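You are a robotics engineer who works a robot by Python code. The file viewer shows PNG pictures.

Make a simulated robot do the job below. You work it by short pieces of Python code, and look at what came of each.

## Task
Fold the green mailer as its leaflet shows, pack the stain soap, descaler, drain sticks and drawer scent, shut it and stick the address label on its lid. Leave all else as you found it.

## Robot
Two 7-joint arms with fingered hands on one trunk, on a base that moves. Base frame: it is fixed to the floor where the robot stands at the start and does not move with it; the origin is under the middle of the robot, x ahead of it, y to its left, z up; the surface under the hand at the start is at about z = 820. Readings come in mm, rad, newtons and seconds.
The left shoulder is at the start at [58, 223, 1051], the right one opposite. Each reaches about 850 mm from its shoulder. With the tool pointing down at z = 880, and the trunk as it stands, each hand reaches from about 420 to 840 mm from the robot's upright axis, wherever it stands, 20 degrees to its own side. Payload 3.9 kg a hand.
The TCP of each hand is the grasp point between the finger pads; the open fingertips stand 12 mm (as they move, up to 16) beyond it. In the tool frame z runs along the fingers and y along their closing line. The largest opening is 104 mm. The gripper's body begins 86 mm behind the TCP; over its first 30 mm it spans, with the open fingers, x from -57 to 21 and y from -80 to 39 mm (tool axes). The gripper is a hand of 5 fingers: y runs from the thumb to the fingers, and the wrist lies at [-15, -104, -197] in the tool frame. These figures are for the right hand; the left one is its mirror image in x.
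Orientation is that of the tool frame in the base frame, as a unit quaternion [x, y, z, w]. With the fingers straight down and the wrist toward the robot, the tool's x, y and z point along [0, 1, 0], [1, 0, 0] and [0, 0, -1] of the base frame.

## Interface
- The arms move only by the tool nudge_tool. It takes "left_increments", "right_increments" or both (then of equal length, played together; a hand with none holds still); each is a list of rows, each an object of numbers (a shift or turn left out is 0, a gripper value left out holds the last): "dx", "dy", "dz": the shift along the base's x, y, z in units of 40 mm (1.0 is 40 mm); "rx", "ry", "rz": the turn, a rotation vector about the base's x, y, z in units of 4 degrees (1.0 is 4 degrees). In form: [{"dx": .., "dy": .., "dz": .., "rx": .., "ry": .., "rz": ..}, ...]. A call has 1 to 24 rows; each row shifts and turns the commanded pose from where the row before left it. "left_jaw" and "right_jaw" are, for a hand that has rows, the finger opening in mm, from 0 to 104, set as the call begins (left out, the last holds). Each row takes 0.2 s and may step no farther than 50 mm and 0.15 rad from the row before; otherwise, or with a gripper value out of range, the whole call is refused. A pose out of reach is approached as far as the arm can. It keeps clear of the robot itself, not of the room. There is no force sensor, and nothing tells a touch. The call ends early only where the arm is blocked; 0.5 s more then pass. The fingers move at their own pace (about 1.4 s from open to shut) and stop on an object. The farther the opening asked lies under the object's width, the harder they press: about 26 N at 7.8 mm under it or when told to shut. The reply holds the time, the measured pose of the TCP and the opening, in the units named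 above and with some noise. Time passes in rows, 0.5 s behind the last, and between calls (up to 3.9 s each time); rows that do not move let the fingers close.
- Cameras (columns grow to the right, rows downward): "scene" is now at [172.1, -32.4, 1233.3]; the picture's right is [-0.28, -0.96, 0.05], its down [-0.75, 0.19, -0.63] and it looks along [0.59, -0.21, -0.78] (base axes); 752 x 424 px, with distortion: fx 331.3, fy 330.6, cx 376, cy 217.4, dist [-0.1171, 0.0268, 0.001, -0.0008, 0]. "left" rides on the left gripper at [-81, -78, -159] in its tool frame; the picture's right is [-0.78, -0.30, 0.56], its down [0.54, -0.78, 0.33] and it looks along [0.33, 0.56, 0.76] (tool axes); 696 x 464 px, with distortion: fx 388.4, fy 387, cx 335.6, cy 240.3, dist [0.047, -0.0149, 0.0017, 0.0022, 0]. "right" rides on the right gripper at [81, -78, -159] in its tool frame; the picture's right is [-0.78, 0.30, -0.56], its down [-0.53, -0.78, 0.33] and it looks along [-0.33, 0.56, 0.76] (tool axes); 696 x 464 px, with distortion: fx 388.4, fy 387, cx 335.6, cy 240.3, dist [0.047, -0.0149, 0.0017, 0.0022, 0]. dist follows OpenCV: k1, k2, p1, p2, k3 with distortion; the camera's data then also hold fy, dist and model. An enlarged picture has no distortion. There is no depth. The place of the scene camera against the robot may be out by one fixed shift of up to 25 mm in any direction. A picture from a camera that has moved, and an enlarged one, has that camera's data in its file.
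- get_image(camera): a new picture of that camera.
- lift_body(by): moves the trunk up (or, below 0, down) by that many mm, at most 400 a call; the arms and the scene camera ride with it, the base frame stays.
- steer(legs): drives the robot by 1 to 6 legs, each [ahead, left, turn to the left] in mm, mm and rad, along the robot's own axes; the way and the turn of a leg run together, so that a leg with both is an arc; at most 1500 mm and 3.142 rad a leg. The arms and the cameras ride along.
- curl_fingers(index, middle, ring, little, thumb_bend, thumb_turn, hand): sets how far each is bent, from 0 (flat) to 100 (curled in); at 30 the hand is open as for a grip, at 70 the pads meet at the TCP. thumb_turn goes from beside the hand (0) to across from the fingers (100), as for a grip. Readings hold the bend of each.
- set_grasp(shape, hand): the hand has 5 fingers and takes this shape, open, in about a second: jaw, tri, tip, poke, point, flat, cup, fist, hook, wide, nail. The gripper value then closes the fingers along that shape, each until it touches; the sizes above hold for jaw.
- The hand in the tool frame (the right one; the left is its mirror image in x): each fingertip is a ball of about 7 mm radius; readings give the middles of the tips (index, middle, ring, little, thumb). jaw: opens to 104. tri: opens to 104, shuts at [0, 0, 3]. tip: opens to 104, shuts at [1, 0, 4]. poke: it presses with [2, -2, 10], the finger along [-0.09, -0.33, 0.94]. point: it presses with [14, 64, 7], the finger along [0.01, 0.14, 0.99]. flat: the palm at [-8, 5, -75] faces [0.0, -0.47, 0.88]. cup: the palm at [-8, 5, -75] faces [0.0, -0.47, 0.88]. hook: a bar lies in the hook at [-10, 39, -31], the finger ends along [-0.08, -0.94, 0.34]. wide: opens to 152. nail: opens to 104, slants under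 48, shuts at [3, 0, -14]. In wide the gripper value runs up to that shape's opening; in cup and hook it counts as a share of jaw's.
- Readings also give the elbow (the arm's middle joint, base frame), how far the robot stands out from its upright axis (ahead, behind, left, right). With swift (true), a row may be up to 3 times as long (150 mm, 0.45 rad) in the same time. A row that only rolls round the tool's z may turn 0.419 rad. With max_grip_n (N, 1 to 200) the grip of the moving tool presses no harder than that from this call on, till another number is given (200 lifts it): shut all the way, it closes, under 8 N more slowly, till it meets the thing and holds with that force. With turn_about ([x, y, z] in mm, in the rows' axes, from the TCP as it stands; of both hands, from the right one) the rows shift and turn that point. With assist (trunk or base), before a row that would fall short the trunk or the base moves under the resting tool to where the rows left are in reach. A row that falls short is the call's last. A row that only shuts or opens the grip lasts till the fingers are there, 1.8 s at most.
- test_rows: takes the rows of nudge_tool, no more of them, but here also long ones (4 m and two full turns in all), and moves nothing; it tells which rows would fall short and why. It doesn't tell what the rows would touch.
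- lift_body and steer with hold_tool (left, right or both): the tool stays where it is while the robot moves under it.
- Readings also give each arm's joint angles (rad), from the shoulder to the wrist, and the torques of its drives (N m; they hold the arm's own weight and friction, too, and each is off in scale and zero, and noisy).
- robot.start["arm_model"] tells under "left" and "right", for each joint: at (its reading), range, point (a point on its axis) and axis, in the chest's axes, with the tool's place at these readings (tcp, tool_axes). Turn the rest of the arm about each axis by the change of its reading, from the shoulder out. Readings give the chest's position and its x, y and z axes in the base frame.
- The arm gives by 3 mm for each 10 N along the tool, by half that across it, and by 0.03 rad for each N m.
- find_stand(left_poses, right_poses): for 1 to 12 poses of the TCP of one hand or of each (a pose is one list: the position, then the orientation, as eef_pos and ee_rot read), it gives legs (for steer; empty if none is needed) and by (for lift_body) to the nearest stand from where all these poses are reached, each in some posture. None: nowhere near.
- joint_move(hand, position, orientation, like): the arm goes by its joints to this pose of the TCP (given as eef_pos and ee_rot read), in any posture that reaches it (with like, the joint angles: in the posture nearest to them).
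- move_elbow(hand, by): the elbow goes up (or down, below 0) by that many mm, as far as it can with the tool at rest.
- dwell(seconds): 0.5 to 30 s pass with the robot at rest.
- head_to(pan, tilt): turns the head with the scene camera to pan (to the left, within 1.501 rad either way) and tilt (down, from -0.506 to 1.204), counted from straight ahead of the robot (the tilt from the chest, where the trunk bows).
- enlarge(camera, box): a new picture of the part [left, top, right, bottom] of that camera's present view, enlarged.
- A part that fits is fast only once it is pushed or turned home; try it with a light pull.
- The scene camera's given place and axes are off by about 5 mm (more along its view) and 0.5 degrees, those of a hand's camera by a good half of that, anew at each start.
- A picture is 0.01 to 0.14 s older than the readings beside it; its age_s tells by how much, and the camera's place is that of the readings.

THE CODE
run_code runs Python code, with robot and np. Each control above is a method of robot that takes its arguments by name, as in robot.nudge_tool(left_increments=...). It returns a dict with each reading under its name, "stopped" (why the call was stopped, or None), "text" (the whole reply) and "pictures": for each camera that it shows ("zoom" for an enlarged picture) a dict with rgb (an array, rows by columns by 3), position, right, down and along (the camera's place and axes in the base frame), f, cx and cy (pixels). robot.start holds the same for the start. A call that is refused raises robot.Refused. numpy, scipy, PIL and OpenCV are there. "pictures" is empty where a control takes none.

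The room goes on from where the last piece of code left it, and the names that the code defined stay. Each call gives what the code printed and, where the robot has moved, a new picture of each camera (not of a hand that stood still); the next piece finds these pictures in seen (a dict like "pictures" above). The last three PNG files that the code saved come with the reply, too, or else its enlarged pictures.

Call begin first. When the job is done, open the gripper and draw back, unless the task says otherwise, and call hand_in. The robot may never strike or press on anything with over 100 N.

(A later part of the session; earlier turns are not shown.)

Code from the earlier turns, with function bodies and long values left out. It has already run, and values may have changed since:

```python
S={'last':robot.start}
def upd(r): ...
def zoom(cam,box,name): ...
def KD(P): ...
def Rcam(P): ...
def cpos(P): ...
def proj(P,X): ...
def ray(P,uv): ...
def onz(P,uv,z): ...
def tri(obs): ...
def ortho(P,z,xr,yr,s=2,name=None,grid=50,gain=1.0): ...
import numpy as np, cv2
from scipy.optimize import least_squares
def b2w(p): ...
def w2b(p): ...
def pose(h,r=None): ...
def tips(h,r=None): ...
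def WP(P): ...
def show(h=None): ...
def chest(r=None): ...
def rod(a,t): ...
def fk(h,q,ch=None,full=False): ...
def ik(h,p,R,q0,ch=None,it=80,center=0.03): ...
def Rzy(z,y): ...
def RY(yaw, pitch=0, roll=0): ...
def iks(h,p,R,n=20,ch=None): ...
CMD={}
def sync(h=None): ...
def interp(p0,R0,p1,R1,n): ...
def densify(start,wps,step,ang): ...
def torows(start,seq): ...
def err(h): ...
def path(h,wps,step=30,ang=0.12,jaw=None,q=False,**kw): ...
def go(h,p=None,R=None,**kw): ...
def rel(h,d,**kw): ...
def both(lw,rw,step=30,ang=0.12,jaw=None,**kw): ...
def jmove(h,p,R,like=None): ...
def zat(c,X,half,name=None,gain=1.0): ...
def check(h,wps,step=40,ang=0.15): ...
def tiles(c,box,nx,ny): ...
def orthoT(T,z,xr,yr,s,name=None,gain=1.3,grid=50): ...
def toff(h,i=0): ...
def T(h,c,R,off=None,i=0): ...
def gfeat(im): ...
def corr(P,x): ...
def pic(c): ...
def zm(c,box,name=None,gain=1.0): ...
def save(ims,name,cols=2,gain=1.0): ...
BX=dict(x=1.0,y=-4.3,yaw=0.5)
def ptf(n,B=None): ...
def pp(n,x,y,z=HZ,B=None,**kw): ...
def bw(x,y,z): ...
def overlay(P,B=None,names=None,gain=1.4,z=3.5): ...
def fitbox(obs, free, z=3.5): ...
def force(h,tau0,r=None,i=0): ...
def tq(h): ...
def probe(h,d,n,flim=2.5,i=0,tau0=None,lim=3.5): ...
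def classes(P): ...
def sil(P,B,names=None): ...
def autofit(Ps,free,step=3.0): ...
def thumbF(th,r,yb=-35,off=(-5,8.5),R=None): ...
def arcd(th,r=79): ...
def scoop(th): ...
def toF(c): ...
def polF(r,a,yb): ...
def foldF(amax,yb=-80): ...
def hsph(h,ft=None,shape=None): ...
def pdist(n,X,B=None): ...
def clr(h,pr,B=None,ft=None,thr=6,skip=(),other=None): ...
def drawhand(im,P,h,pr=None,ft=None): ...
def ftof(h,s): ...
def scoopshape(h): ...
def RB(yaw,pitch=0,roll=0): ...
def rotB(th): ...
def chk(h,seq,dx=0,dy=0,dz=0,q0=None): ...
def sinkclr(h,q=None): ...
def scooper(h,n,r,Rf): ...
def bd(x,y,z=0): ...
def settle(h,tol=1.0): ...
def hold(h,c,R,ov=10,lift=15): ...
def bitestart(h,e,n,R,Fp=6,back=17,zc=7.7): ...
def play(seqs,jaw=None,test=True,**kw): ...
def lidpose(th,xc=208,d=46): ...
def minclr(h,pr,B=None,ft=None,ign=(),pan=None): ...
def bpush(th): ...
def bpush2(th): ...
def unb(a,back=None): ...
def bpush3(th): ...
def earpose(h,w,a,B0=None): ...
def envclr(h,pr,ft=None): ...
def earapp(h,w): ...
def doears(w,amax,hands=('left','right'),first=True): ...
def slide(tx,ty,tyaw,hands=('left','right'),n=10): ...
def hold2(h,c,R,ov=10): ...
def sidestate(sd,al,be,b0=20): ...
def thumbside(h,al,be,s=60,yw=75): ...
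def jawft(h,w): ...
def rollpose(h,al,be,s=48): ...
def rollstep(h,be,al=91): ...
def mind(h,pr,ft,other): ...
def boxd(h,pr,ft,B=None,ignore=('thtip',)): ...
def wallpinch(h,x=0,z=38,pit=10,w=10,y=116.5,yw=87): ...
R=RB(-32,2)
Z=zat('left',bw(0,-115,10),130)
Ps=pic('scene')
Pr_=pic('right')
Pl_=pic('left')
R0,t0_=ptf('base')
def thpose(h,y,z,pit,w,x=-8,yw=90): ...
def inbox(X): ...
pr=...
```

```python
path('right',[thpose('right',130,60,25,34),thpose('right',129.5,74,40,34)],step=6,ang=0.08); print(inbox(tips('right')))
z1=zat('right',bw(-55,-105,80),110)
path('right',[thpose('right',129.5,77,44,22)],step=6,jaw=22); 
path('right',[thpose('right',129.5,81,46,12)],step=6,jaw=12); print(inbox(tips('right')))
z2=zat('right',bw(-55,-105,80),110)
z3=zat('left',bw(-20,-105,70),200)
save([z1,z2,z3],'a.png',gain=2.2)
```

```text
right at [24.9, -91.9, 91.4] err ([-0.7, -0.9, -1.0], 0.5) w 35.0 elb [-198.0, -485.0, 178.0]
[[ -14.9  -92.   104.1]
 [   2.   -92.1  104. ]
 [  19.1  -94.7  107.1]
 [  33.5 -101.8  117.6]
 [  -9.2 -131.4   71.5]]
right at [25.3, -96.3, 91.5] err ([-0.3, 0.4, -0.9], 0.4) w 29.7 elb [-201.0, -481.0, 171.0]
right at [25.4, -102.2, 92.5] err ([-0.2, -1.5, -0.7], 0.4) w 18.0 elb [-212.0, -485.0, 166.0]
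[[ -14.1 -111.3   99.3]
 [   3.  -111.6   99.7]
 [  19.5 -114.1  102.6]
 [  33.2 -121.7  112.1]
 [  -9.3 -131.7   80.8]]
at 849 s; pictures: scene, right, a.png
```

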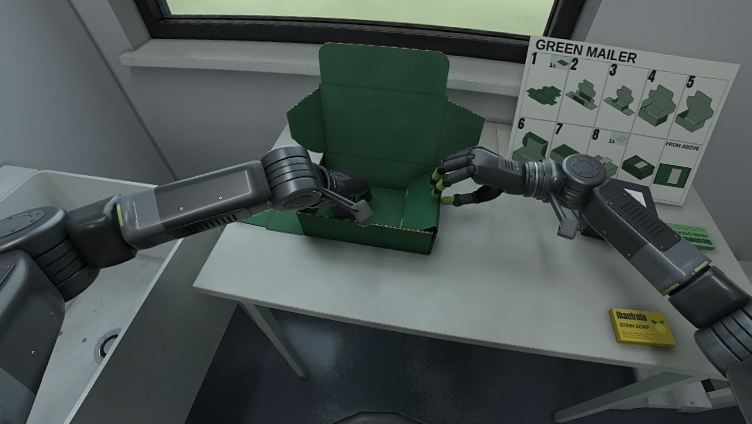

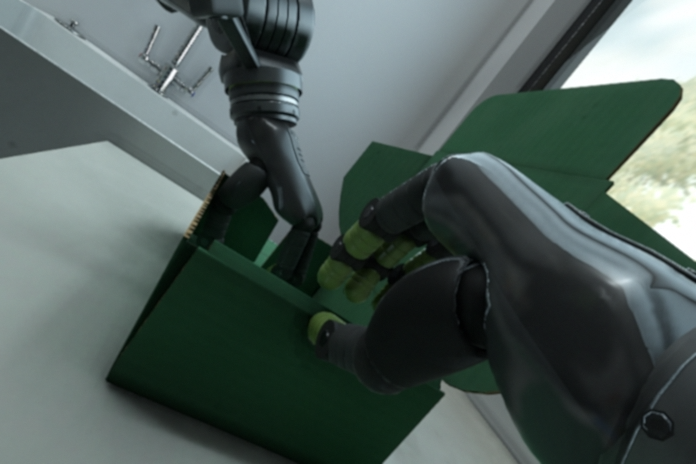

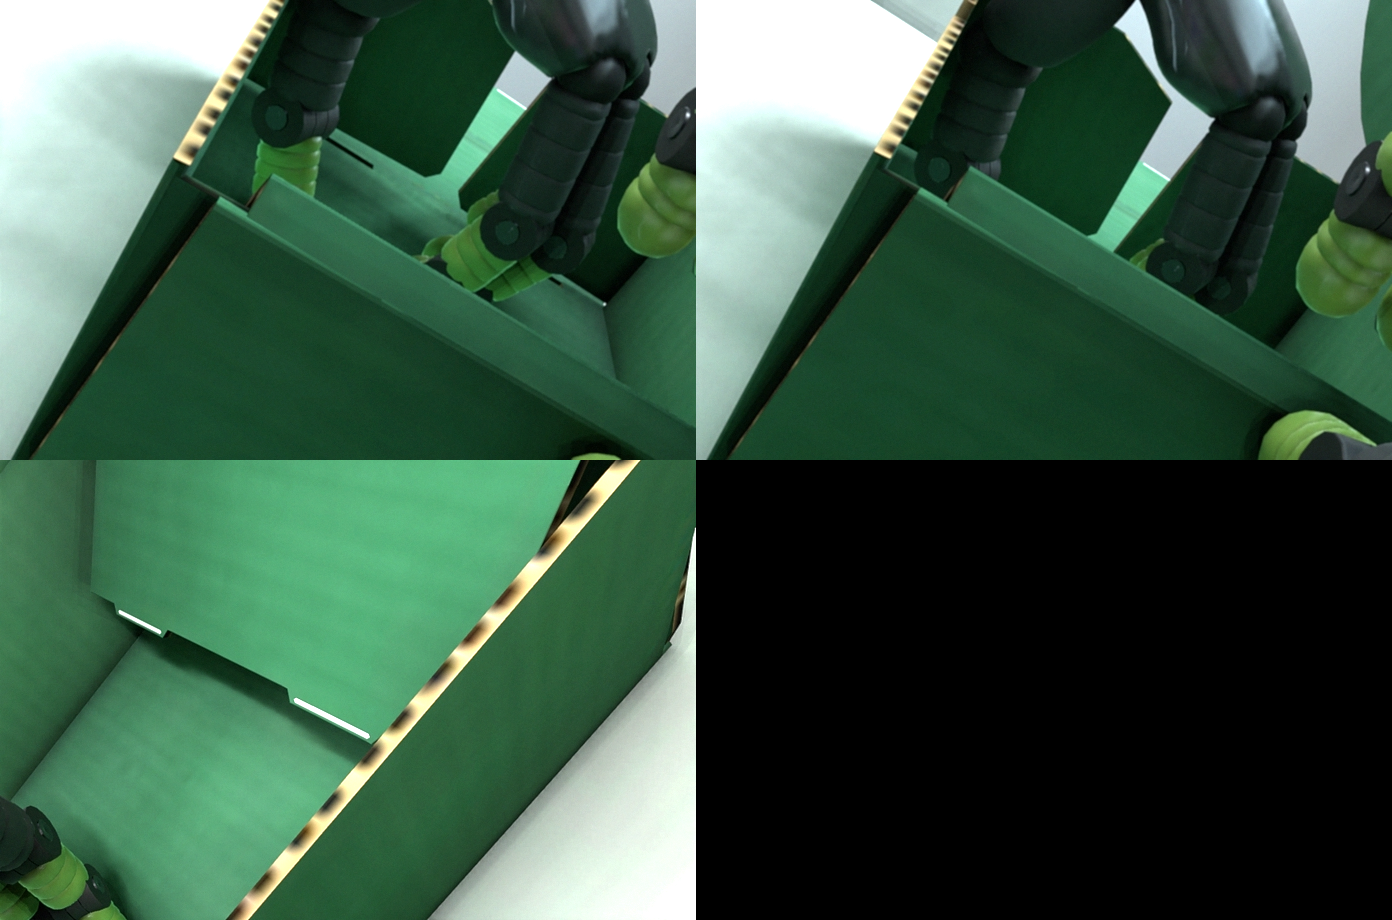

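```python
def strips(Z,thr=110):
    f=Z['rgb'].astype(float); m=((f.min(2)>f[...,1].max()*0+thr*0.6)&(f[...,0]>f[...,1]*0.8)&(f[...,2]>f[...,0]*0.92)).astype(np.uint8)
    n,lab,st,cen=cv2.connectedComponentsWithStats(m); return [(cen[i].round(1),st[i,4]) for i in range(1,n) if 40<st[i,4]<2500]
def fitbeta(Z,sd,uvf,Pa,Sa=89):
    sg=1 if sd=='l' else -1
    def f(v):
        B=dict(BX); B['S'+sd]=Sa; B['P'+sd]=Pa; B['I'+sd]=v[0]-Pa
        return proj(Z,pp('I'+sd,-41+v[1],sg*285,0.5,B))[0]-uvf
    s=least_squares(f,[140,0]); return s.x.round(1)
print(strips(z3)); 
for Pa in (45,65): print(fitbeta(z3,'r',np.array([331.5,258.5]),Pa))
for Pa in (30,45,60,75,90):
    B=dict(BX,Sr=89,Pr=Pa,Ir=130-Pa)
    u=proj(z2,np.array([pp('Pr',-74.5,-200.5+1,0.5,B),pp('Pr',-74.5,-207.5-1,0.5,B)]))
    d=u[1]-u[0]; print(Pa,d.round(0),np.degrees(np.arctan2(-d[1],d[0])).round(1))
t0=tq('right'); ims=[zat('right',bw(-72,-118,84),40)]; l=[]
for k in range(8):
    rel('right',bd(0,-0.3,-2.5),q=True); F=force('right',t0,i=1)
    Z=zat('left',bw(-20,-105,70),200); st=strips(Z); fr=max(st,key=lambda s:s[0][0]) if st else None
    print(inbox(tips('right'))[[0,1,4]].tolist(),F.round(1),err('right')[0],fitbeta(Z,'r',fr[0],70) if fr else None)
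    if k in (3,5): ims.append(zat('right',bw(-72,-118,84),40))
    if F[2]>20: break
ims.append(zat('right',bw(-72,-118,84),40)); ims.append(Z)
save(ims,'a.png',gain=2.2)
```

```text
[(array([139.8, 161.8]), np.int32(181)), (array([331.9, 258.1]), np.int32(436))]
[135.5   3.3]
[138.7   6.9]
30 [ 34. -53.] 56.7
45 [ 30. -49.] 58.0
60 [ 24. -41.] 59.6
75 [ 17. -32.] 62.2
90 [  8. -20.] 67.9
[[-14.9, -109.9, 97.6], [2.6, -109.8, 97.5], [-8.1, -131.1, 75.4]] [-0.3 -0.6  0.8] [-1.0, 0.2, 0.1] [139.6   8. ]
[[-14.3, -110.4, 93.1], [3.3, -110.3, 93.0], [-8.1, -129.1, 74.2]] [-0.3 -0.6  0.8] [-0.4, 0.0, -1.9] [138.4   6.8]
[[-13.8, -111.4, 90.3], [3.7, -111.3, 90.2], [-7.7, -130.2, 71.4]] [-0.1 -1.   0.9] [0.0, -0.7, -2.2] [138.8   4.9]
[[-15.4, -109.9, 89.5], [2.1, -109.8, 89.4], [-9.0, -130.7, 71.1]] [-0.3 -0.4  0.8] [-1.5, 1.1, -0.5] [141.4   8.1]
[[-12.1, -114.1, 88.8], [4.7, -112.9, 87.6], [-7.0, -130.7, 71.6]] [-0.3 -0.9  4.7] [1.3, -0.8, 1.2] [139.7   6. ]
[[-14.3, -113.9, 88.6], [2.8, -112.9, 88.6], [-8.1, -131.5, 71.3]] [-0.8 -1.5  8.4] [0.1, -1.3, 3.4] [141.    5.2]
[[-14.9, -109.6, 87.9], [2.7, -110.2, 87.9], [-8.6, -130.0, 69.3]] [-1.6  0.3  9.6] [-0.2, 1.3, 4.5] [141.9   4.6]
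[[-14.8, -110.7, 86.7], [2.8, -111.4, 86.7], [-7.6, -129.4, 69.5]] [-2.1  0.2 12.2] [-0.0, 0.4, 5.8] [144.    6.1]
at 856 s; pictures: scene, right, a.png
```

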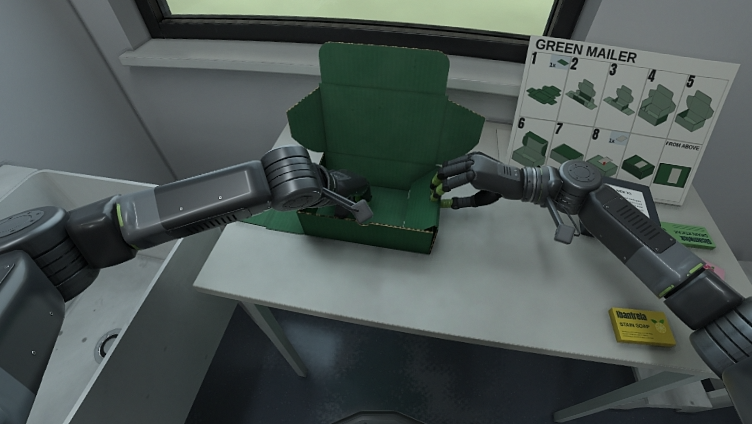

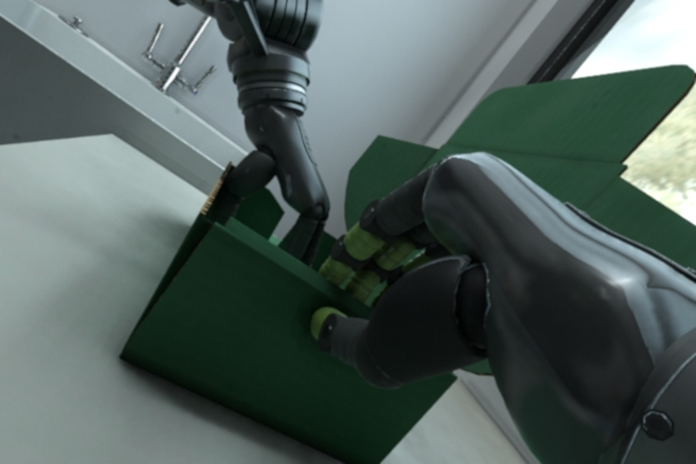

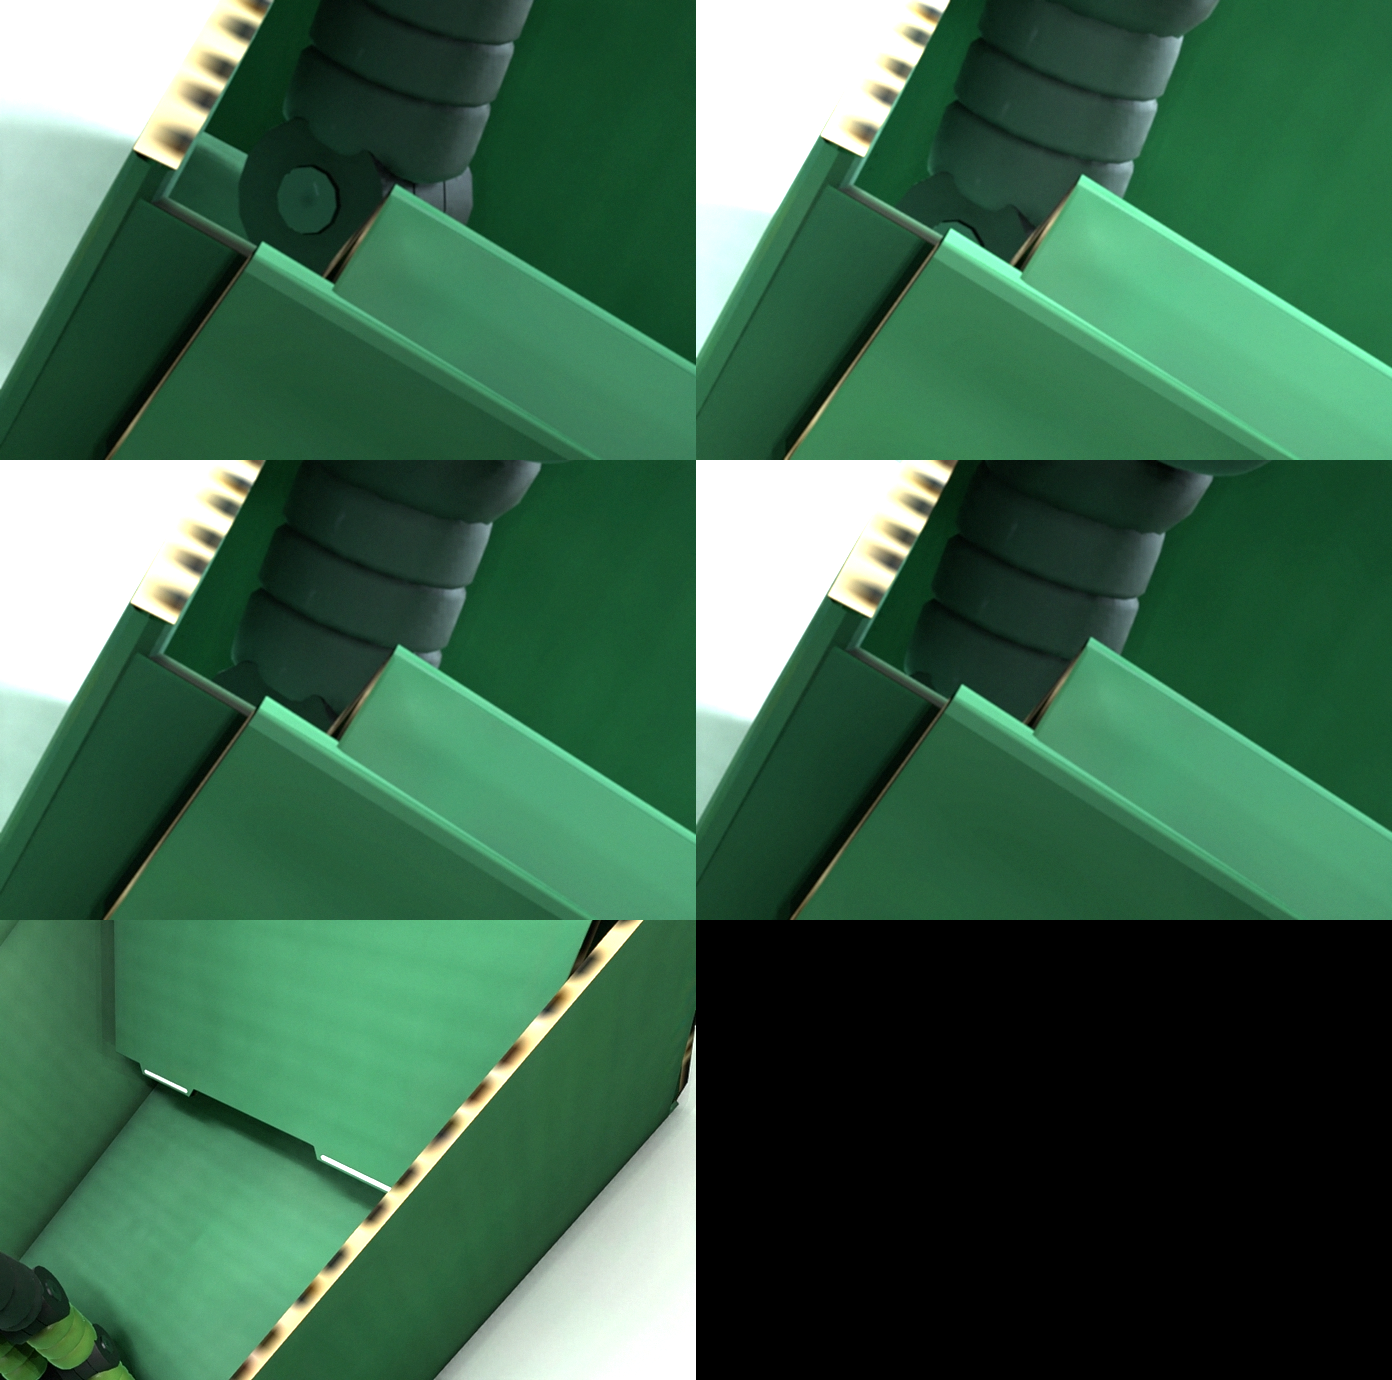

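```python
za=zat('scene',bw(-72,-112,80),24)
rel('right',bd(0,1,12)); print(inbox(tips('right')))
zb=zat('scene',bw(-72,-112,80),24)
B=dict(BX,Sr=89,Pr=50,Ir=88,F=83)
save([np.clip(za['rgb']*2.6,0,255).astype(np.uint8),np.clip(zb['rgb']*2.6,0,255).astype(np.uint8),overlay(zb,B,['Sr','Pr','Ir','F'],gain=2.6,z=0.5)],'a.png')
c=bw(-74,-118,84); u0=proj(zb,c)[0]
for d in ((1,0,0),(0,1,0),(0,0,1)): print(d,(proj(zb,c+bd(*d))[0]-u0).round(1))
```

```text
right at [24.7, -104.2, 84.2] err ([-0.9, -2.1, -1.0], 0.4) w 9.5 elb [-212.0, -486.0, 162.0]
[[ -14.9 -114.4   90. ]
 [   2.3 -114.3   89.6]
 [  19.3 -117.3   93. ]
 [  33.4 -127.8   98.9]
 [  -9.2 -131.7   73. ]]
(1, 0, 0) [ 0.7 -6.3]
(0, 1, 0) [-8.1 -1.2]
(0, 0, 1) [ 1.1 -4.9]
at 857 s; pictures: scene, right, a.png
```

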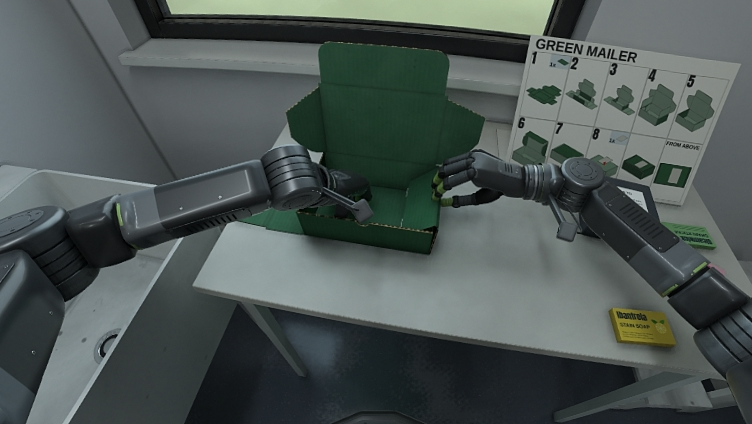

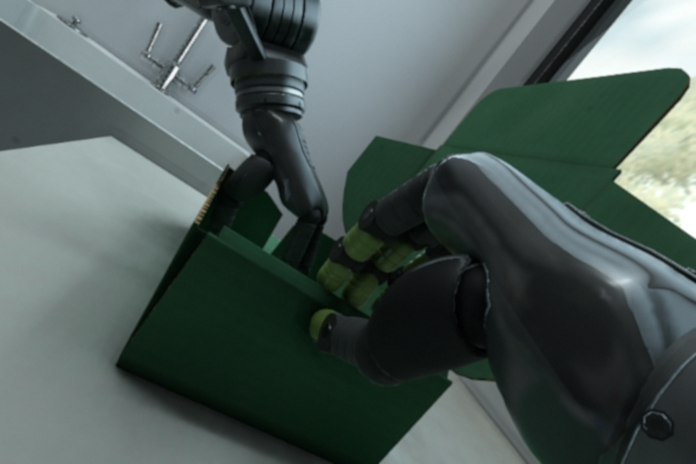

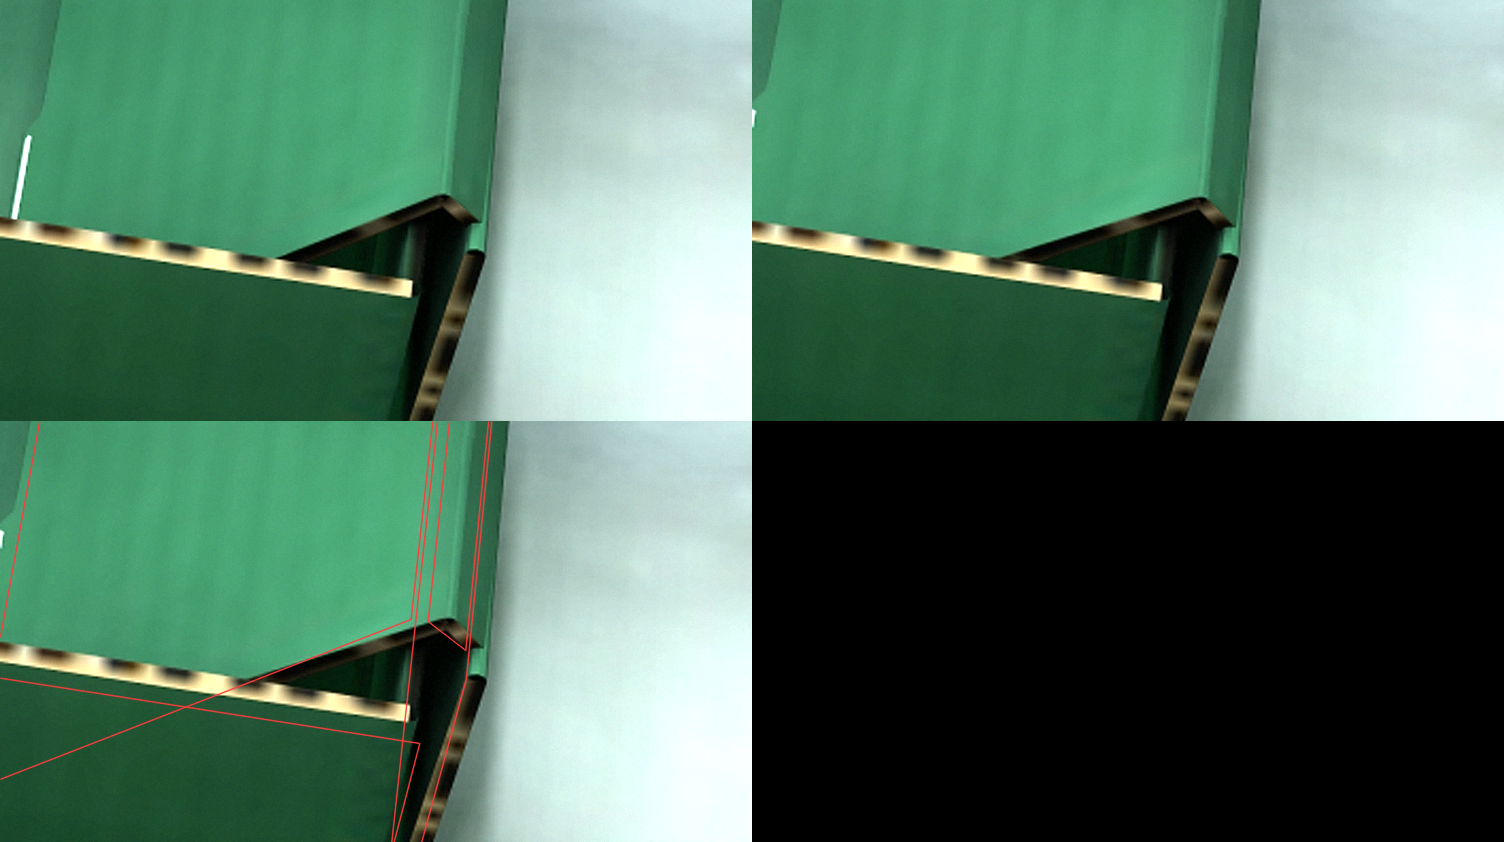

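```python
def prof(sd,half=40,name=None,c=None):
    sg=1 if sd=='l' else -1
    return zat('scene',bw(-72,sg*125,70) if c is None else c,half)
rel('right',bd(0,0,4),q=True)
path('right',[thpose('right',145,76,44,12),thpose('right',175,66,40,12),thpose('right',200,60,35,12)],step=6)
path('right',[thpose('right',215,130,20,12)],step=20)
Z=prof('r',50); save([Z],'a.png',gain=2.4)
```

```text
right at [24.3, -168.3, 67.5] err ([-1.6, 0.7, -3.0], 0.3) w 11.5 elb [-219.0, -521.0, 194.0]
right at [25.8, -183.6, 136.0] err ([-0.1, -2.0, -1.6], 0.2) w 11.5 elb [-200.0, -529.0, 254.0]
at 863 s; pictures: scene, right, a.png
```

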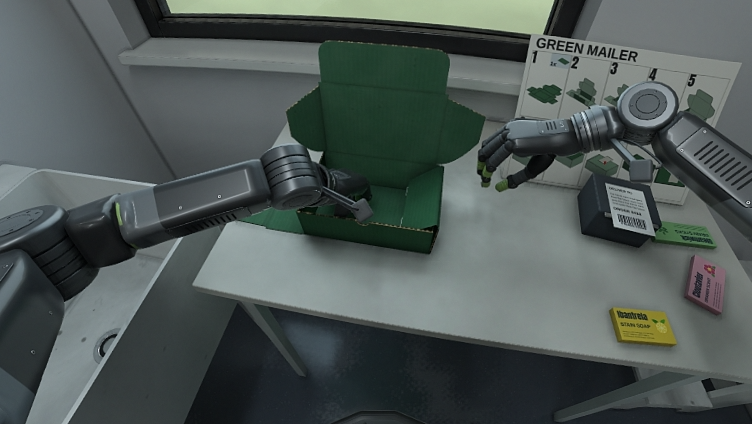

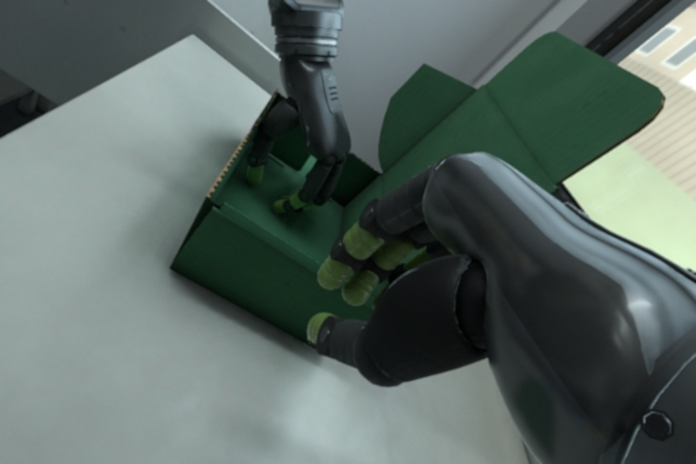

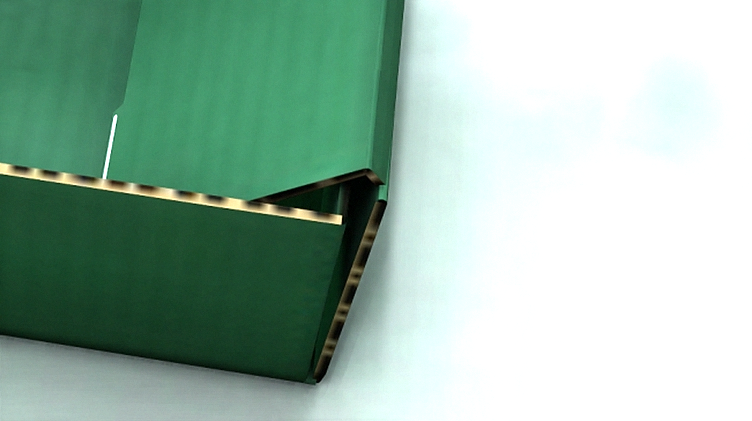

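```python
BX.update(Sr=85,Pr=48,Ir=85,F=84)
p=CMD['left'][0]
path('left',[(p+[0,0,22],None)],step=10)
R=RB(-12,2,0)
pr=T('left',bw(-5,55,3.5),R,[0,0,11]); print(clr('left',pr,thr=10))
hold2('left',bw(-5,55,3.5),R,ov=11)
go('right',bw(-5,-190,170),RB(88,0))
upd(robot.set_grasp(shape='hook',hand='right')); upd(robot.dwell(seconds=0.8)); print(S['last']['right_fingertips'])
print({k:v for k,v in S['last'].items() if 'bend' in k or 'curl' in k})
Z=zat('scene',pose('right')[0]+[0,0,30],90); save([Z],'a.png',gain=2)
```

```text
left at [4.0, 55.7, 25.2] err ([0.1, -1.0, -0.3], 0.3) w 28.3 elb [-281.0, 351.0, 225.0]
base:thtip-1,f1tip+1,f0tip+1 table:thtip+3
left rebased [-1.7 -1.2 -0.8] 0.3
left holds [28.5 75.5 14.5] F [-6.7  2.4 21.8] tips z [11.9 11.2 14.8 26.  10.3]
right at [28.9, -166.7, 168.5] err ([0.0, 2.0, -1.5], 0.2) w 11.6 elb [-159.0, -491.0, 297.0]
[[8.4, 32.7, -17.0], [-10.0, 36.8, -9.7], [-27.9, 31.2, -15.2], [-46.5, 20.8, -30.4], [48.8, 48.3, -41.9]]
{'left_bend': [59.0, 59.0, 59.0, 59.0, 60.0, 100.0], 'right_bend': [59.0, 53.0, 58.0, 67.0, 76.0, 13.0]}
at 872 s; pictures: scene, right, left, a.png
```

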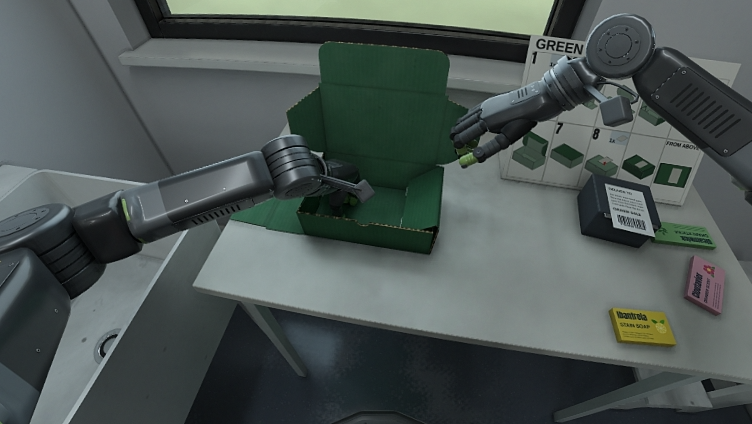

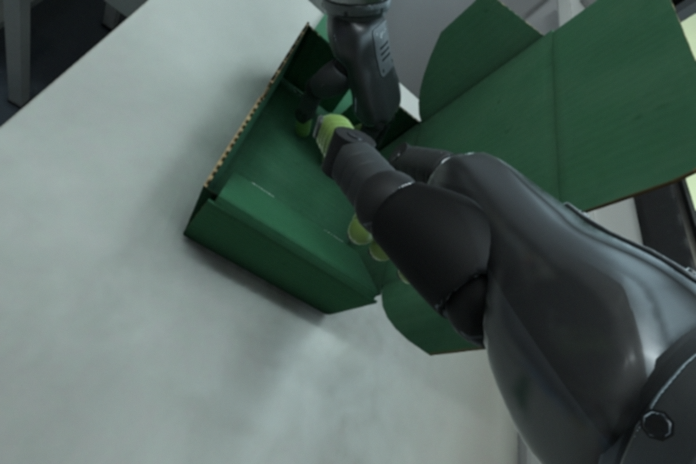

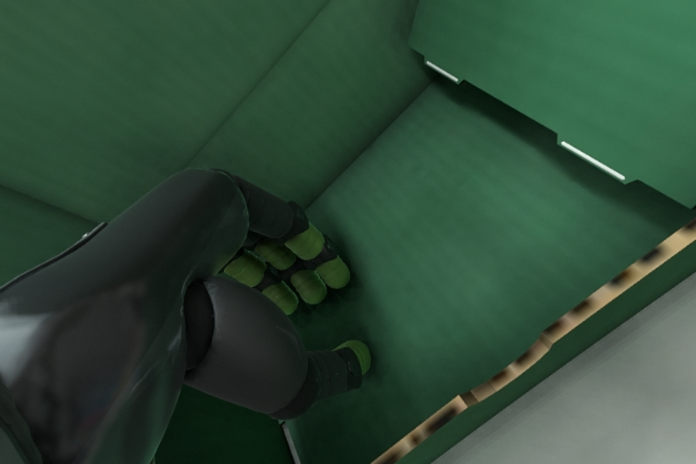

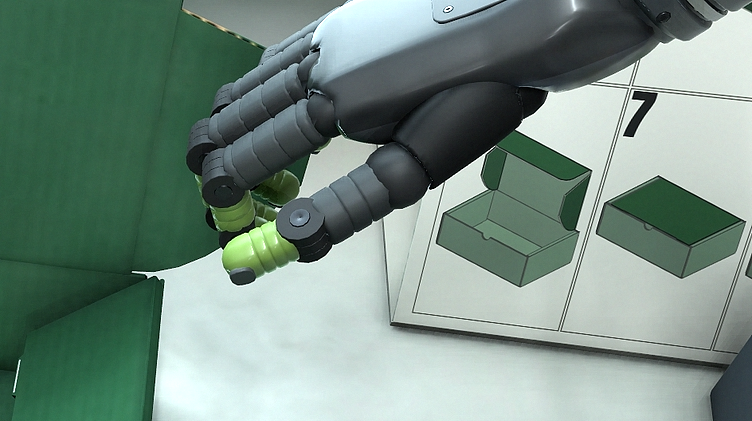

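```python
upd(robot.curl_fingers(little=40,thumb_bend=25,thumb_turn=0,hand='right')); upd(robot.dwell(seconds=0.6)); ftH=np.array(S['last']['right_fingertips']); print(ftH)
def unf(al,be,s,pit=0,x=0,gap=8.5):
    B=dict(BX,Sr=al); P_=np.interp(be,[20,60,110,133],[15,28,38,48]); B['Pr']=P_; B['Ir']=be-P_
    c=pp('Ir',x,-(207.5+s),2+gap,B); return T('right',c,RB(90,pit),[-10,32,-15]),B
UN=[(85,133,68),(75,125,68),(62,115,67),(52,100,65),(46,85,63),(38,68,61),(28,55,59),(15,45,57)]
for u in UN:
    pr,B=unf(*u); print(u,inbox(pr[0]+pr[1].apply([-10,32,-15])),clr('right',pr,B,ft=ftH,other=pose('left'),thr=5),envclr('right',pr,ftH))
pr,B=unf(85,133,68); 
for dy,dz in ((24,-4),(24,40),(24,80)):
    p2=(pr[0]+bd(0,dy,dz),pr[1]); print(inbox(p2[0]+pr[1].apply([-10,32,-15])),clr('right',p2,B,ft=ftH,other=pose('left'),thr=8))
```

```text
[[  8.4  32.7 -17. ]
 [-10.   36.8  -9.7]
 [-27.9  31.2 -15.2]
 [-43.7  17.4 -16.6]
 [109.3 -32.  -82.8]]
(85, 133, 68) [ -0.  -74.3  38.3] Ir:f3-7,f0tip-2,f2tip+0 [('leaf', 'wrist', 188), ('disp', 'wrist', 206)]
(75, 125, 68) [ -0.  -76.8  54.1] Ir:f3-4,f0tip-2,f2tip+0 [('leaf', 'wrist', 194), ('disp', 'wrist', 213)]
(62, 115, 67) [ -0.  -89.2  74.5] Ber:f3tip-0 Ir:f3tip-2,f0tip-2,f3-1 [('leaf', 'palm', 198), ('disp', 'wrist', 217)]
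(52, 100, 65) [  -0.  -108.6   95. ] Ir:f3tip-8,f3-2,f0tip-1 [('leaf', 'f3tip', 195), ('disp', 'wrist', 218)]
(46, 85, 63) [   0.  -129.7  108.4] Ir:f3tip-5,f3-4,f0tip-1 [('leaf', 'f3tip', 187), ('disp', 'wrist', 215)]
(38, 68, 61) [   0.  -161.2  114. ] Ir:f3-9,f3tip-3,f2tip-1 [('leaf', 'f3tip', 172), ('disp', 'wrist', 198)]
(28, 55, 59) [  -0.  -194.   104.8] Ir:f3tip-3,f3-3,f2tip-1 [('leaf', 'f3tip', 156), ('disp', 'wrist', 169)]
(15, 45, 57) [   0.  -224.4   80.6] Ir:f3tip-5,f2tip-1,f1tip+2 [('leaf', 'f3tip', 140), ('disp', 'wrist', 130)]
[ -0.  -50.3  34.3] Pr:th+6 Ir:f3tip-4,f2tip+4,f3+4
[ -0.  -50.3  78.3] 
[ -0.  -50.3 118.3]
at 873 s; pictures: scene, right
```

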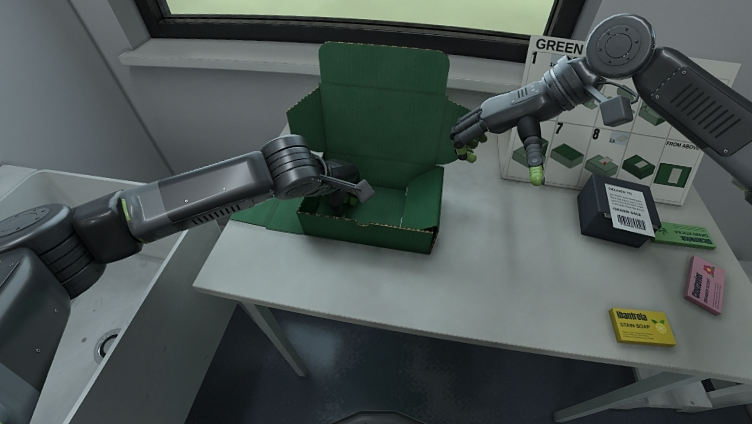

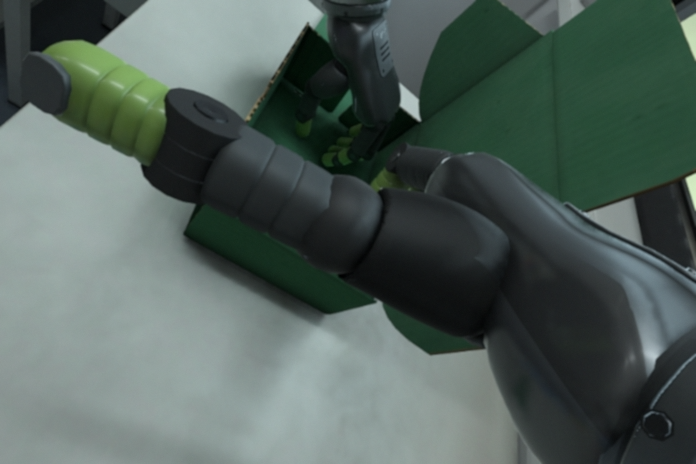

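```python
upd(robot.curl_fingers(little=12,hand='right')); upd(robot.dwell(seconds=0.6)); ftH=np.array(S['last']['right_fingertips']); print(ftH,S['last']['right_bend'])
for u in UN:
    pr,B=unf(*u); print(u,inbox(pr[0]+pr[1].apply([-10,32,-15])),clr('right',pr,B,ft=ftH,other=pose('left'),thr=5))
pr,B=unf(85,133,68); 
for dy,dz in ((27,-8),(27,20),(27,40),(27,80)):
    p2=(pr[0]+bd(0,dy,dz),pr[1]); print(inbox(p2[0]+pr[1].apply([-10,32,-15])),clr('right',p2,B,ft=ftH,other=pose('left'),thr=8))
```

```text
[[  8.4  32.7 -17. ]
 [-10.   36.8  -9.7]
 [-27.9  31.2 -15.2]
 [-51.9  65.4 -26.3]
 [109.3 -32.  -82.8]] [59.0, 53.0, 58.0, 15.0, 30.0, 1.0]
(85, 133, 68) [ -0.  -74.3  38.3] Ir:f0tip-2,f2tip+0,f1tip+1
(75, 125, 68) [ -0.  -76.8  54.1] Ir:f0tip-2,f2tip+0,f2+0
(62, 115, 67) [ -0.  -89.2  74.5] Ir:f0tip-2,f2tip-0,f2+0
(52, 100, 65) [  -0.  -108.6   95. ] Ir:f0tip-1,f2tip-1,f2+3
(46, 85, 63) [   0.  -129.7  108.4] Ir:f0tip-1,f2tip-1
(38, 68, 61) [   0.  -161.2  114. ] Ir:f2tip-1,f0tip+0
(28, 55, 59) [  -0.  -194.   104.8] Ir:f2tip-1,f0tip+1,f1tip+4
(15, 45, 57) [   0.  -224.4   80.6] Ir:f2tip-1,f1tip+2,f0tip+2
[ -0.  -47.3  30.3] Pr:th+3 Ir:th+3
[ -0.  -47.3  58.3] 
[ -0.  -47.3  78.3] 
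[ -0.  -47.3 118.3]
at 875 s; pictures: scene
```

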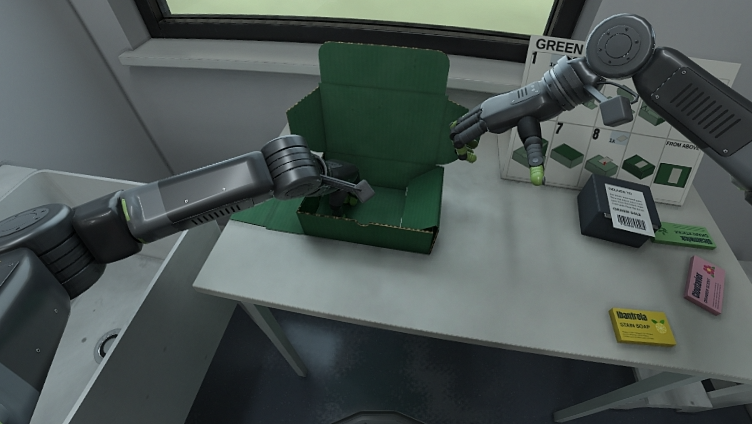

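```python
HO=[-10,32,-15]
R=RB(90,-7)
path('right',[T('right',bw(0,-44,140),R,HO),T('right',bw(0,-44,80),R,HO)],step=20); settle('right')
path('right',[T('right',bw(0,-44,27),R,HO)],step=10)
z1=zat('left',bw(0,-60,35),200)
path('right',[T('right',bw(0,-72,27),R,HO)],step=6)
z2=zat('left',bw(0,-60,35),200)
t0=tq('right')
path('right',[unf(85,133,67,-7)[0],unf(75,125,67,-4)[0]],step=5); print(force('right',t0,i=1).round(1))
path('right',[unf(62,115,66)[0],unf(52,100,64)[0]],step=5); print(force('right',t0,i=1).round(1))
z3=zat('scene',bw(-60,-130,70),60)
save([z1,z2,z3],'a.png',gain=2.2)
```

```text
right at [22.7, -56.9, 68.1] err ([-0.7, -0.6, -0.9], 0.4) w 122.1 elb [-114.0, -397.0, 266.0]
right rebased [-0.8 -0.6 -0.7] 0.5
right at [22.9, -55.5, 16.2] err ([-0.6, 0.9, 0.2], 0.4) w 122.1 elb [-124.0, -395.0, 236.0]
right at [24.6, -83.7, 15.7] err ([1.0, 0.6, -0.3], 0.5) w 122.1 elb [-130.0, -417.0, 237.0]
right at [23.5, -90.4, 43.1] err ([-0.1, -1.0, 1.4], 0.3) w 122.2 elb [-132.0, -432.0, 251.0]
[-0.8  0.2 -0.5]
right at [23.0, -120.8, 78.8] err ([-0.7, -0.5, -0.8], 0.4) w 122.1 elb [-146.0, -462.0, 259.0]
[-0.1 -1.1 -0.2]
at 887 s; pictures: scene, right, a.png
```

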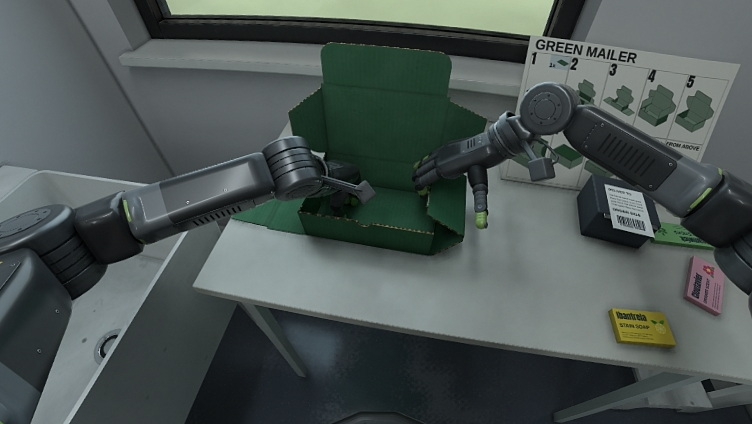

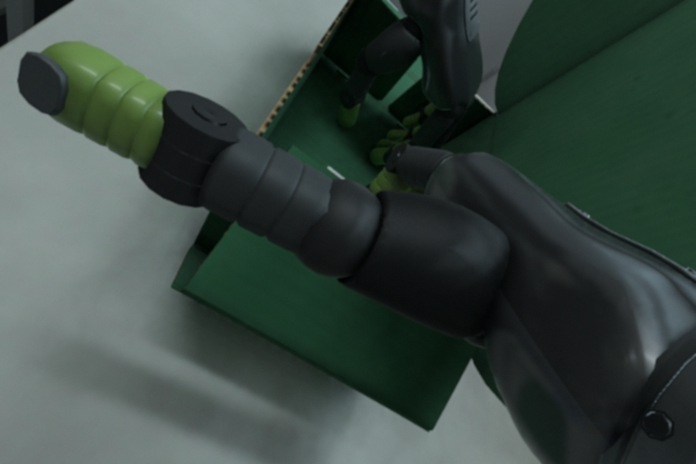

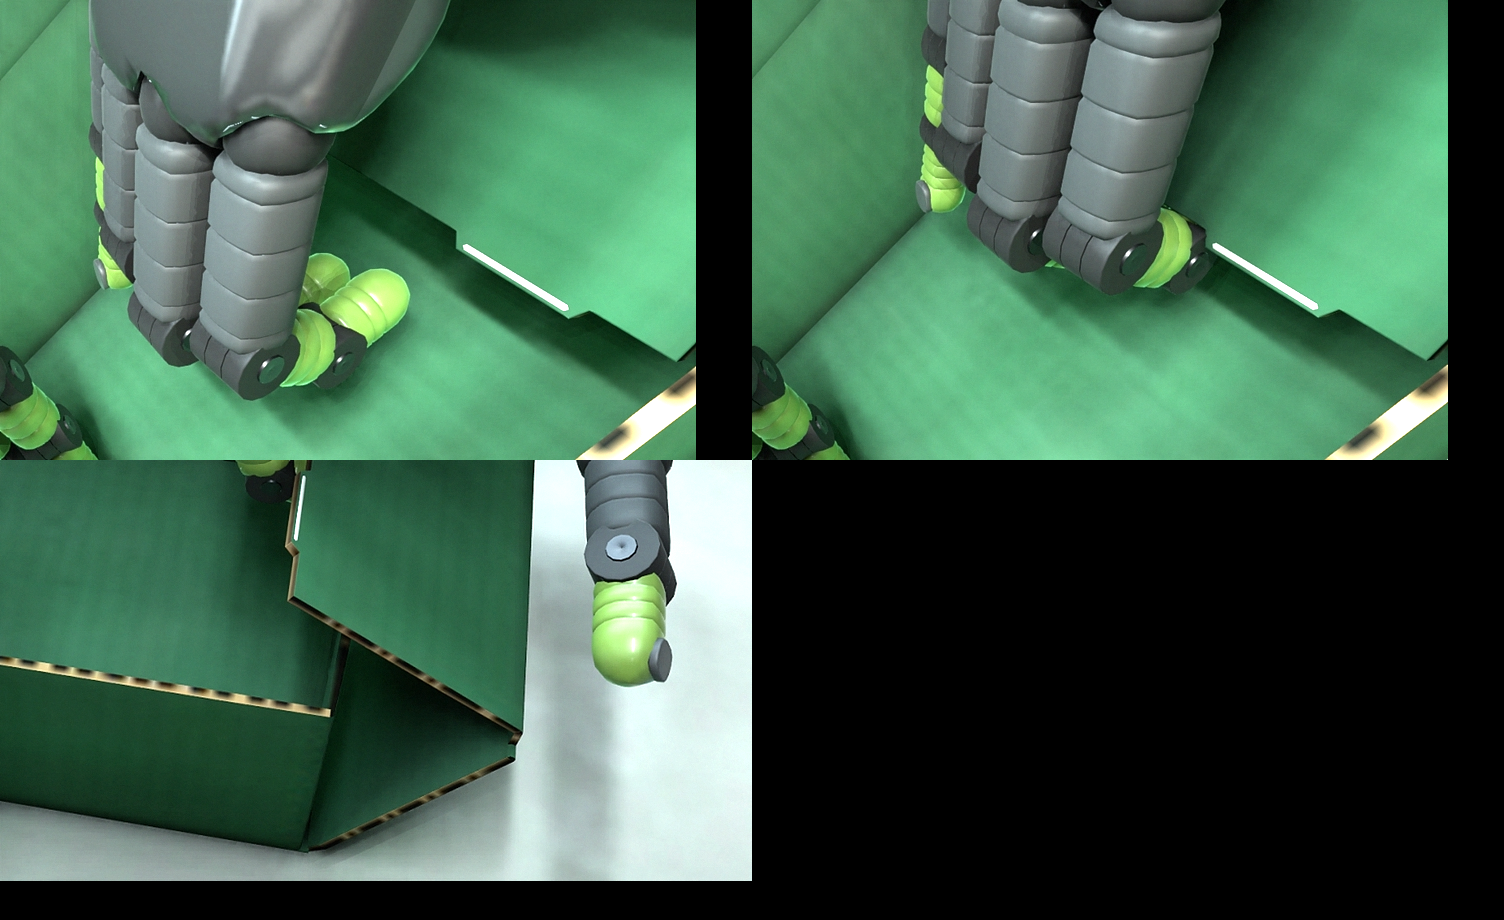

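```python
def ridge(al,sd='r',half=20):
    sg=1 if sd=='l' else -1; B=dict(BX); B['S'+sd]=al
    c=pp('S'+sd,-75,sg*200.5,2,B); Z=zat('scene',c,half); u0=proj(Z,c)[0]
    im=np.clip(Z['rgb']*2.6,0,255).astype(np.uint8).copy()
    # protractor: directions in the wall's cross-section, every 15 deg of absolute angle
    o=np.array([110,310.])
    for a in range(0,271,15):
        d=proj(Z,c+bd(0,sg*np.cos(np.radians(a)),np.sin(np.radians(a))))[0]-u0
        e=o+d*9; cv2.line(im,tuple(o.astype(int)),tuple(e.astype(int)),(255,0,0) if a%45==0 else (255,200,0),1,cv2.LINE_AA)
    return im,Z,c
def absang(Z,c,a,b,sd='r'):
    sg=1 if sd=='l' else -1; u0=proj(Z,c)[0]; M=np.stack([proj(Z,c+bd(0,sg,0))[0]-u0,proj(Z,c+bd(0,0,1))[0]-u0],1)
    v=np.linalg.solve(M,np.array(b,float)-a); return round(float(np.degrees(np.arctan2(v[1],v[0]))%360),1),round(float(np.hypot(*v)),1)
RZ=[ridge(45)]
for u in ((46,85,63),(38,68,61),(28,55,59)):
    path('right',[unf(*u)[0]],step=5,q=True); print(u,force('right',t0,i=1).round(1)); RZ.append(ridge(u[0]-8))
save([r_[0] for r_ in RZ],'a.png')
```

```text
(46, 85, 63) [-0.4 -0.2 -0.9]
(38, 68, 61) [ 0.6  0.4 -0.8]
(28, 55, 59) [ 0.1  1.  -0.6]
at 892 s; pictures: scene, right, a.png
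```

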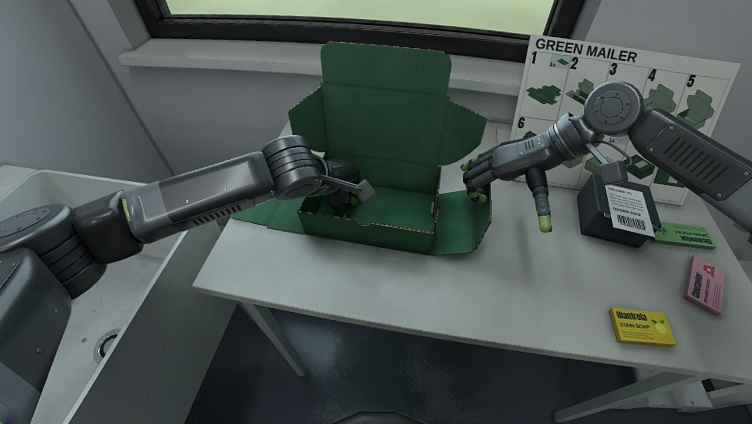

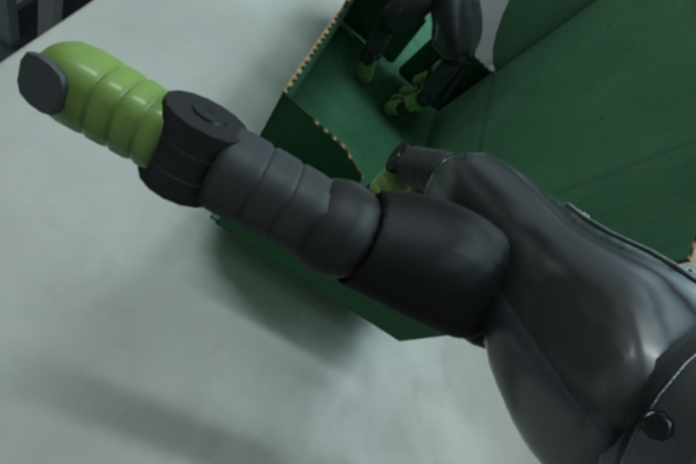

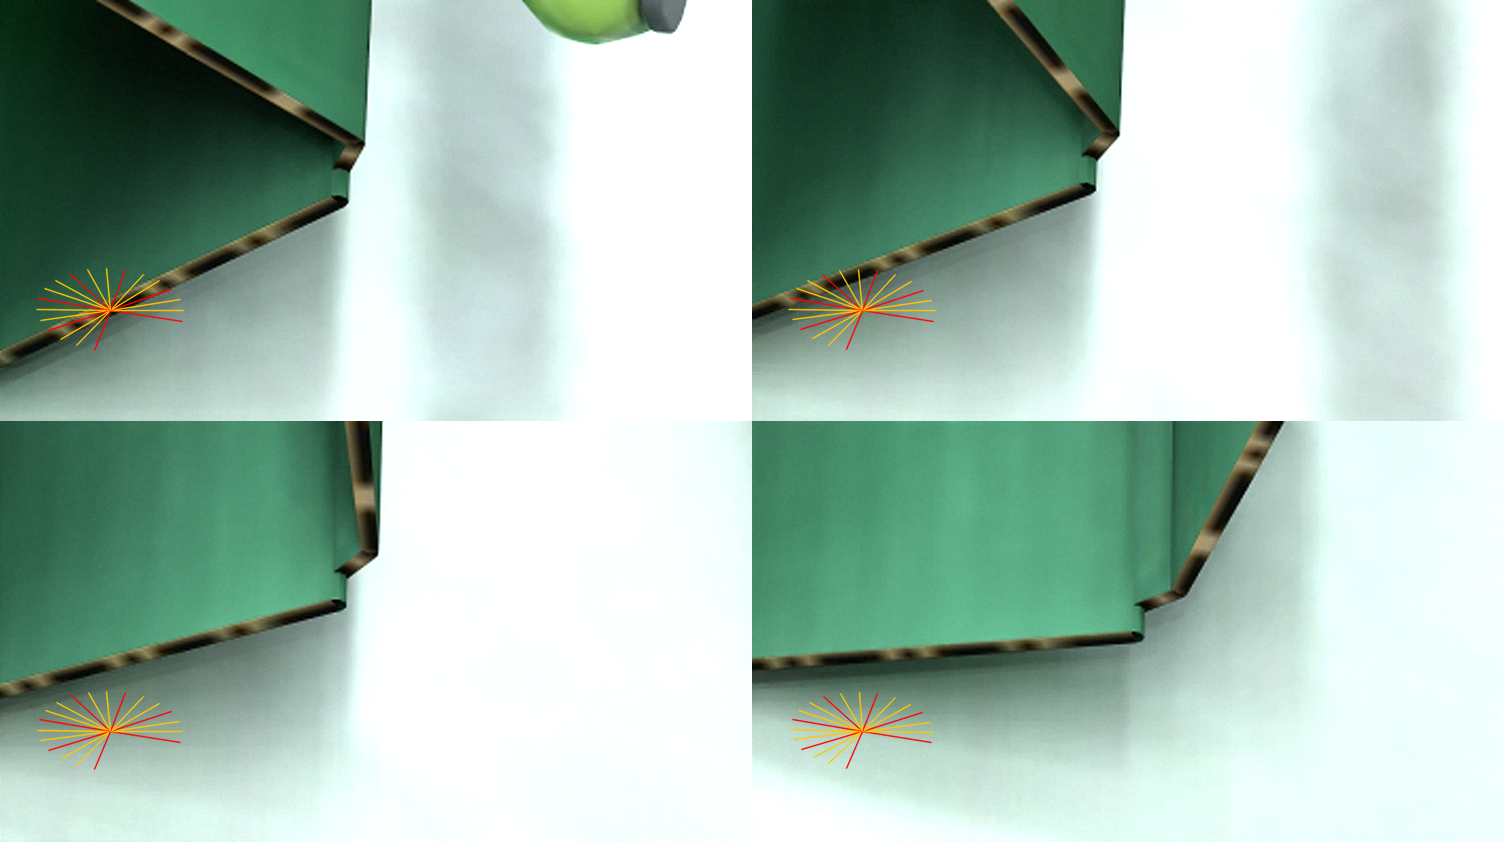

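```python
D=[(((0,358),(340,200)),((340,170),(357,143)),((357,143),(110,0))),
   (((0,310),(336,187)),((338,157),(360,132)),((360,132),(245,0))),
   (((0,270),(340,182)),((342,154),(371,132)),((371,132),(354,0))),
   (((0,243),(385,214)),((387,187),(428,173)),((428,173),(523,0)))]
for (im,Z,c),d in zip(RZ,D):
    a=[absang(Z,c,*s) for s in d]; print(a,'P',round(a[1][0]-a[0][0]),'I',round(a[2][0]-a[1][0]))
```

```text
[(53.4, 55.5), (82.7, 6.3), (148.2, 41.8)] P 29 I 65
[(48.0, 50.9), (76.8, 6.3), (129.0, 31.5)] P 29 I 52
[(40.7, 47.9), (67.9, 6.3), (106.7, 29.7)] P 27 I 39
[(24.5, 49.4), (47.8, 6.3), (86.6, 42.7)] P 23 I 39
at 892 s; pictures: none, as the robot has not moved
```

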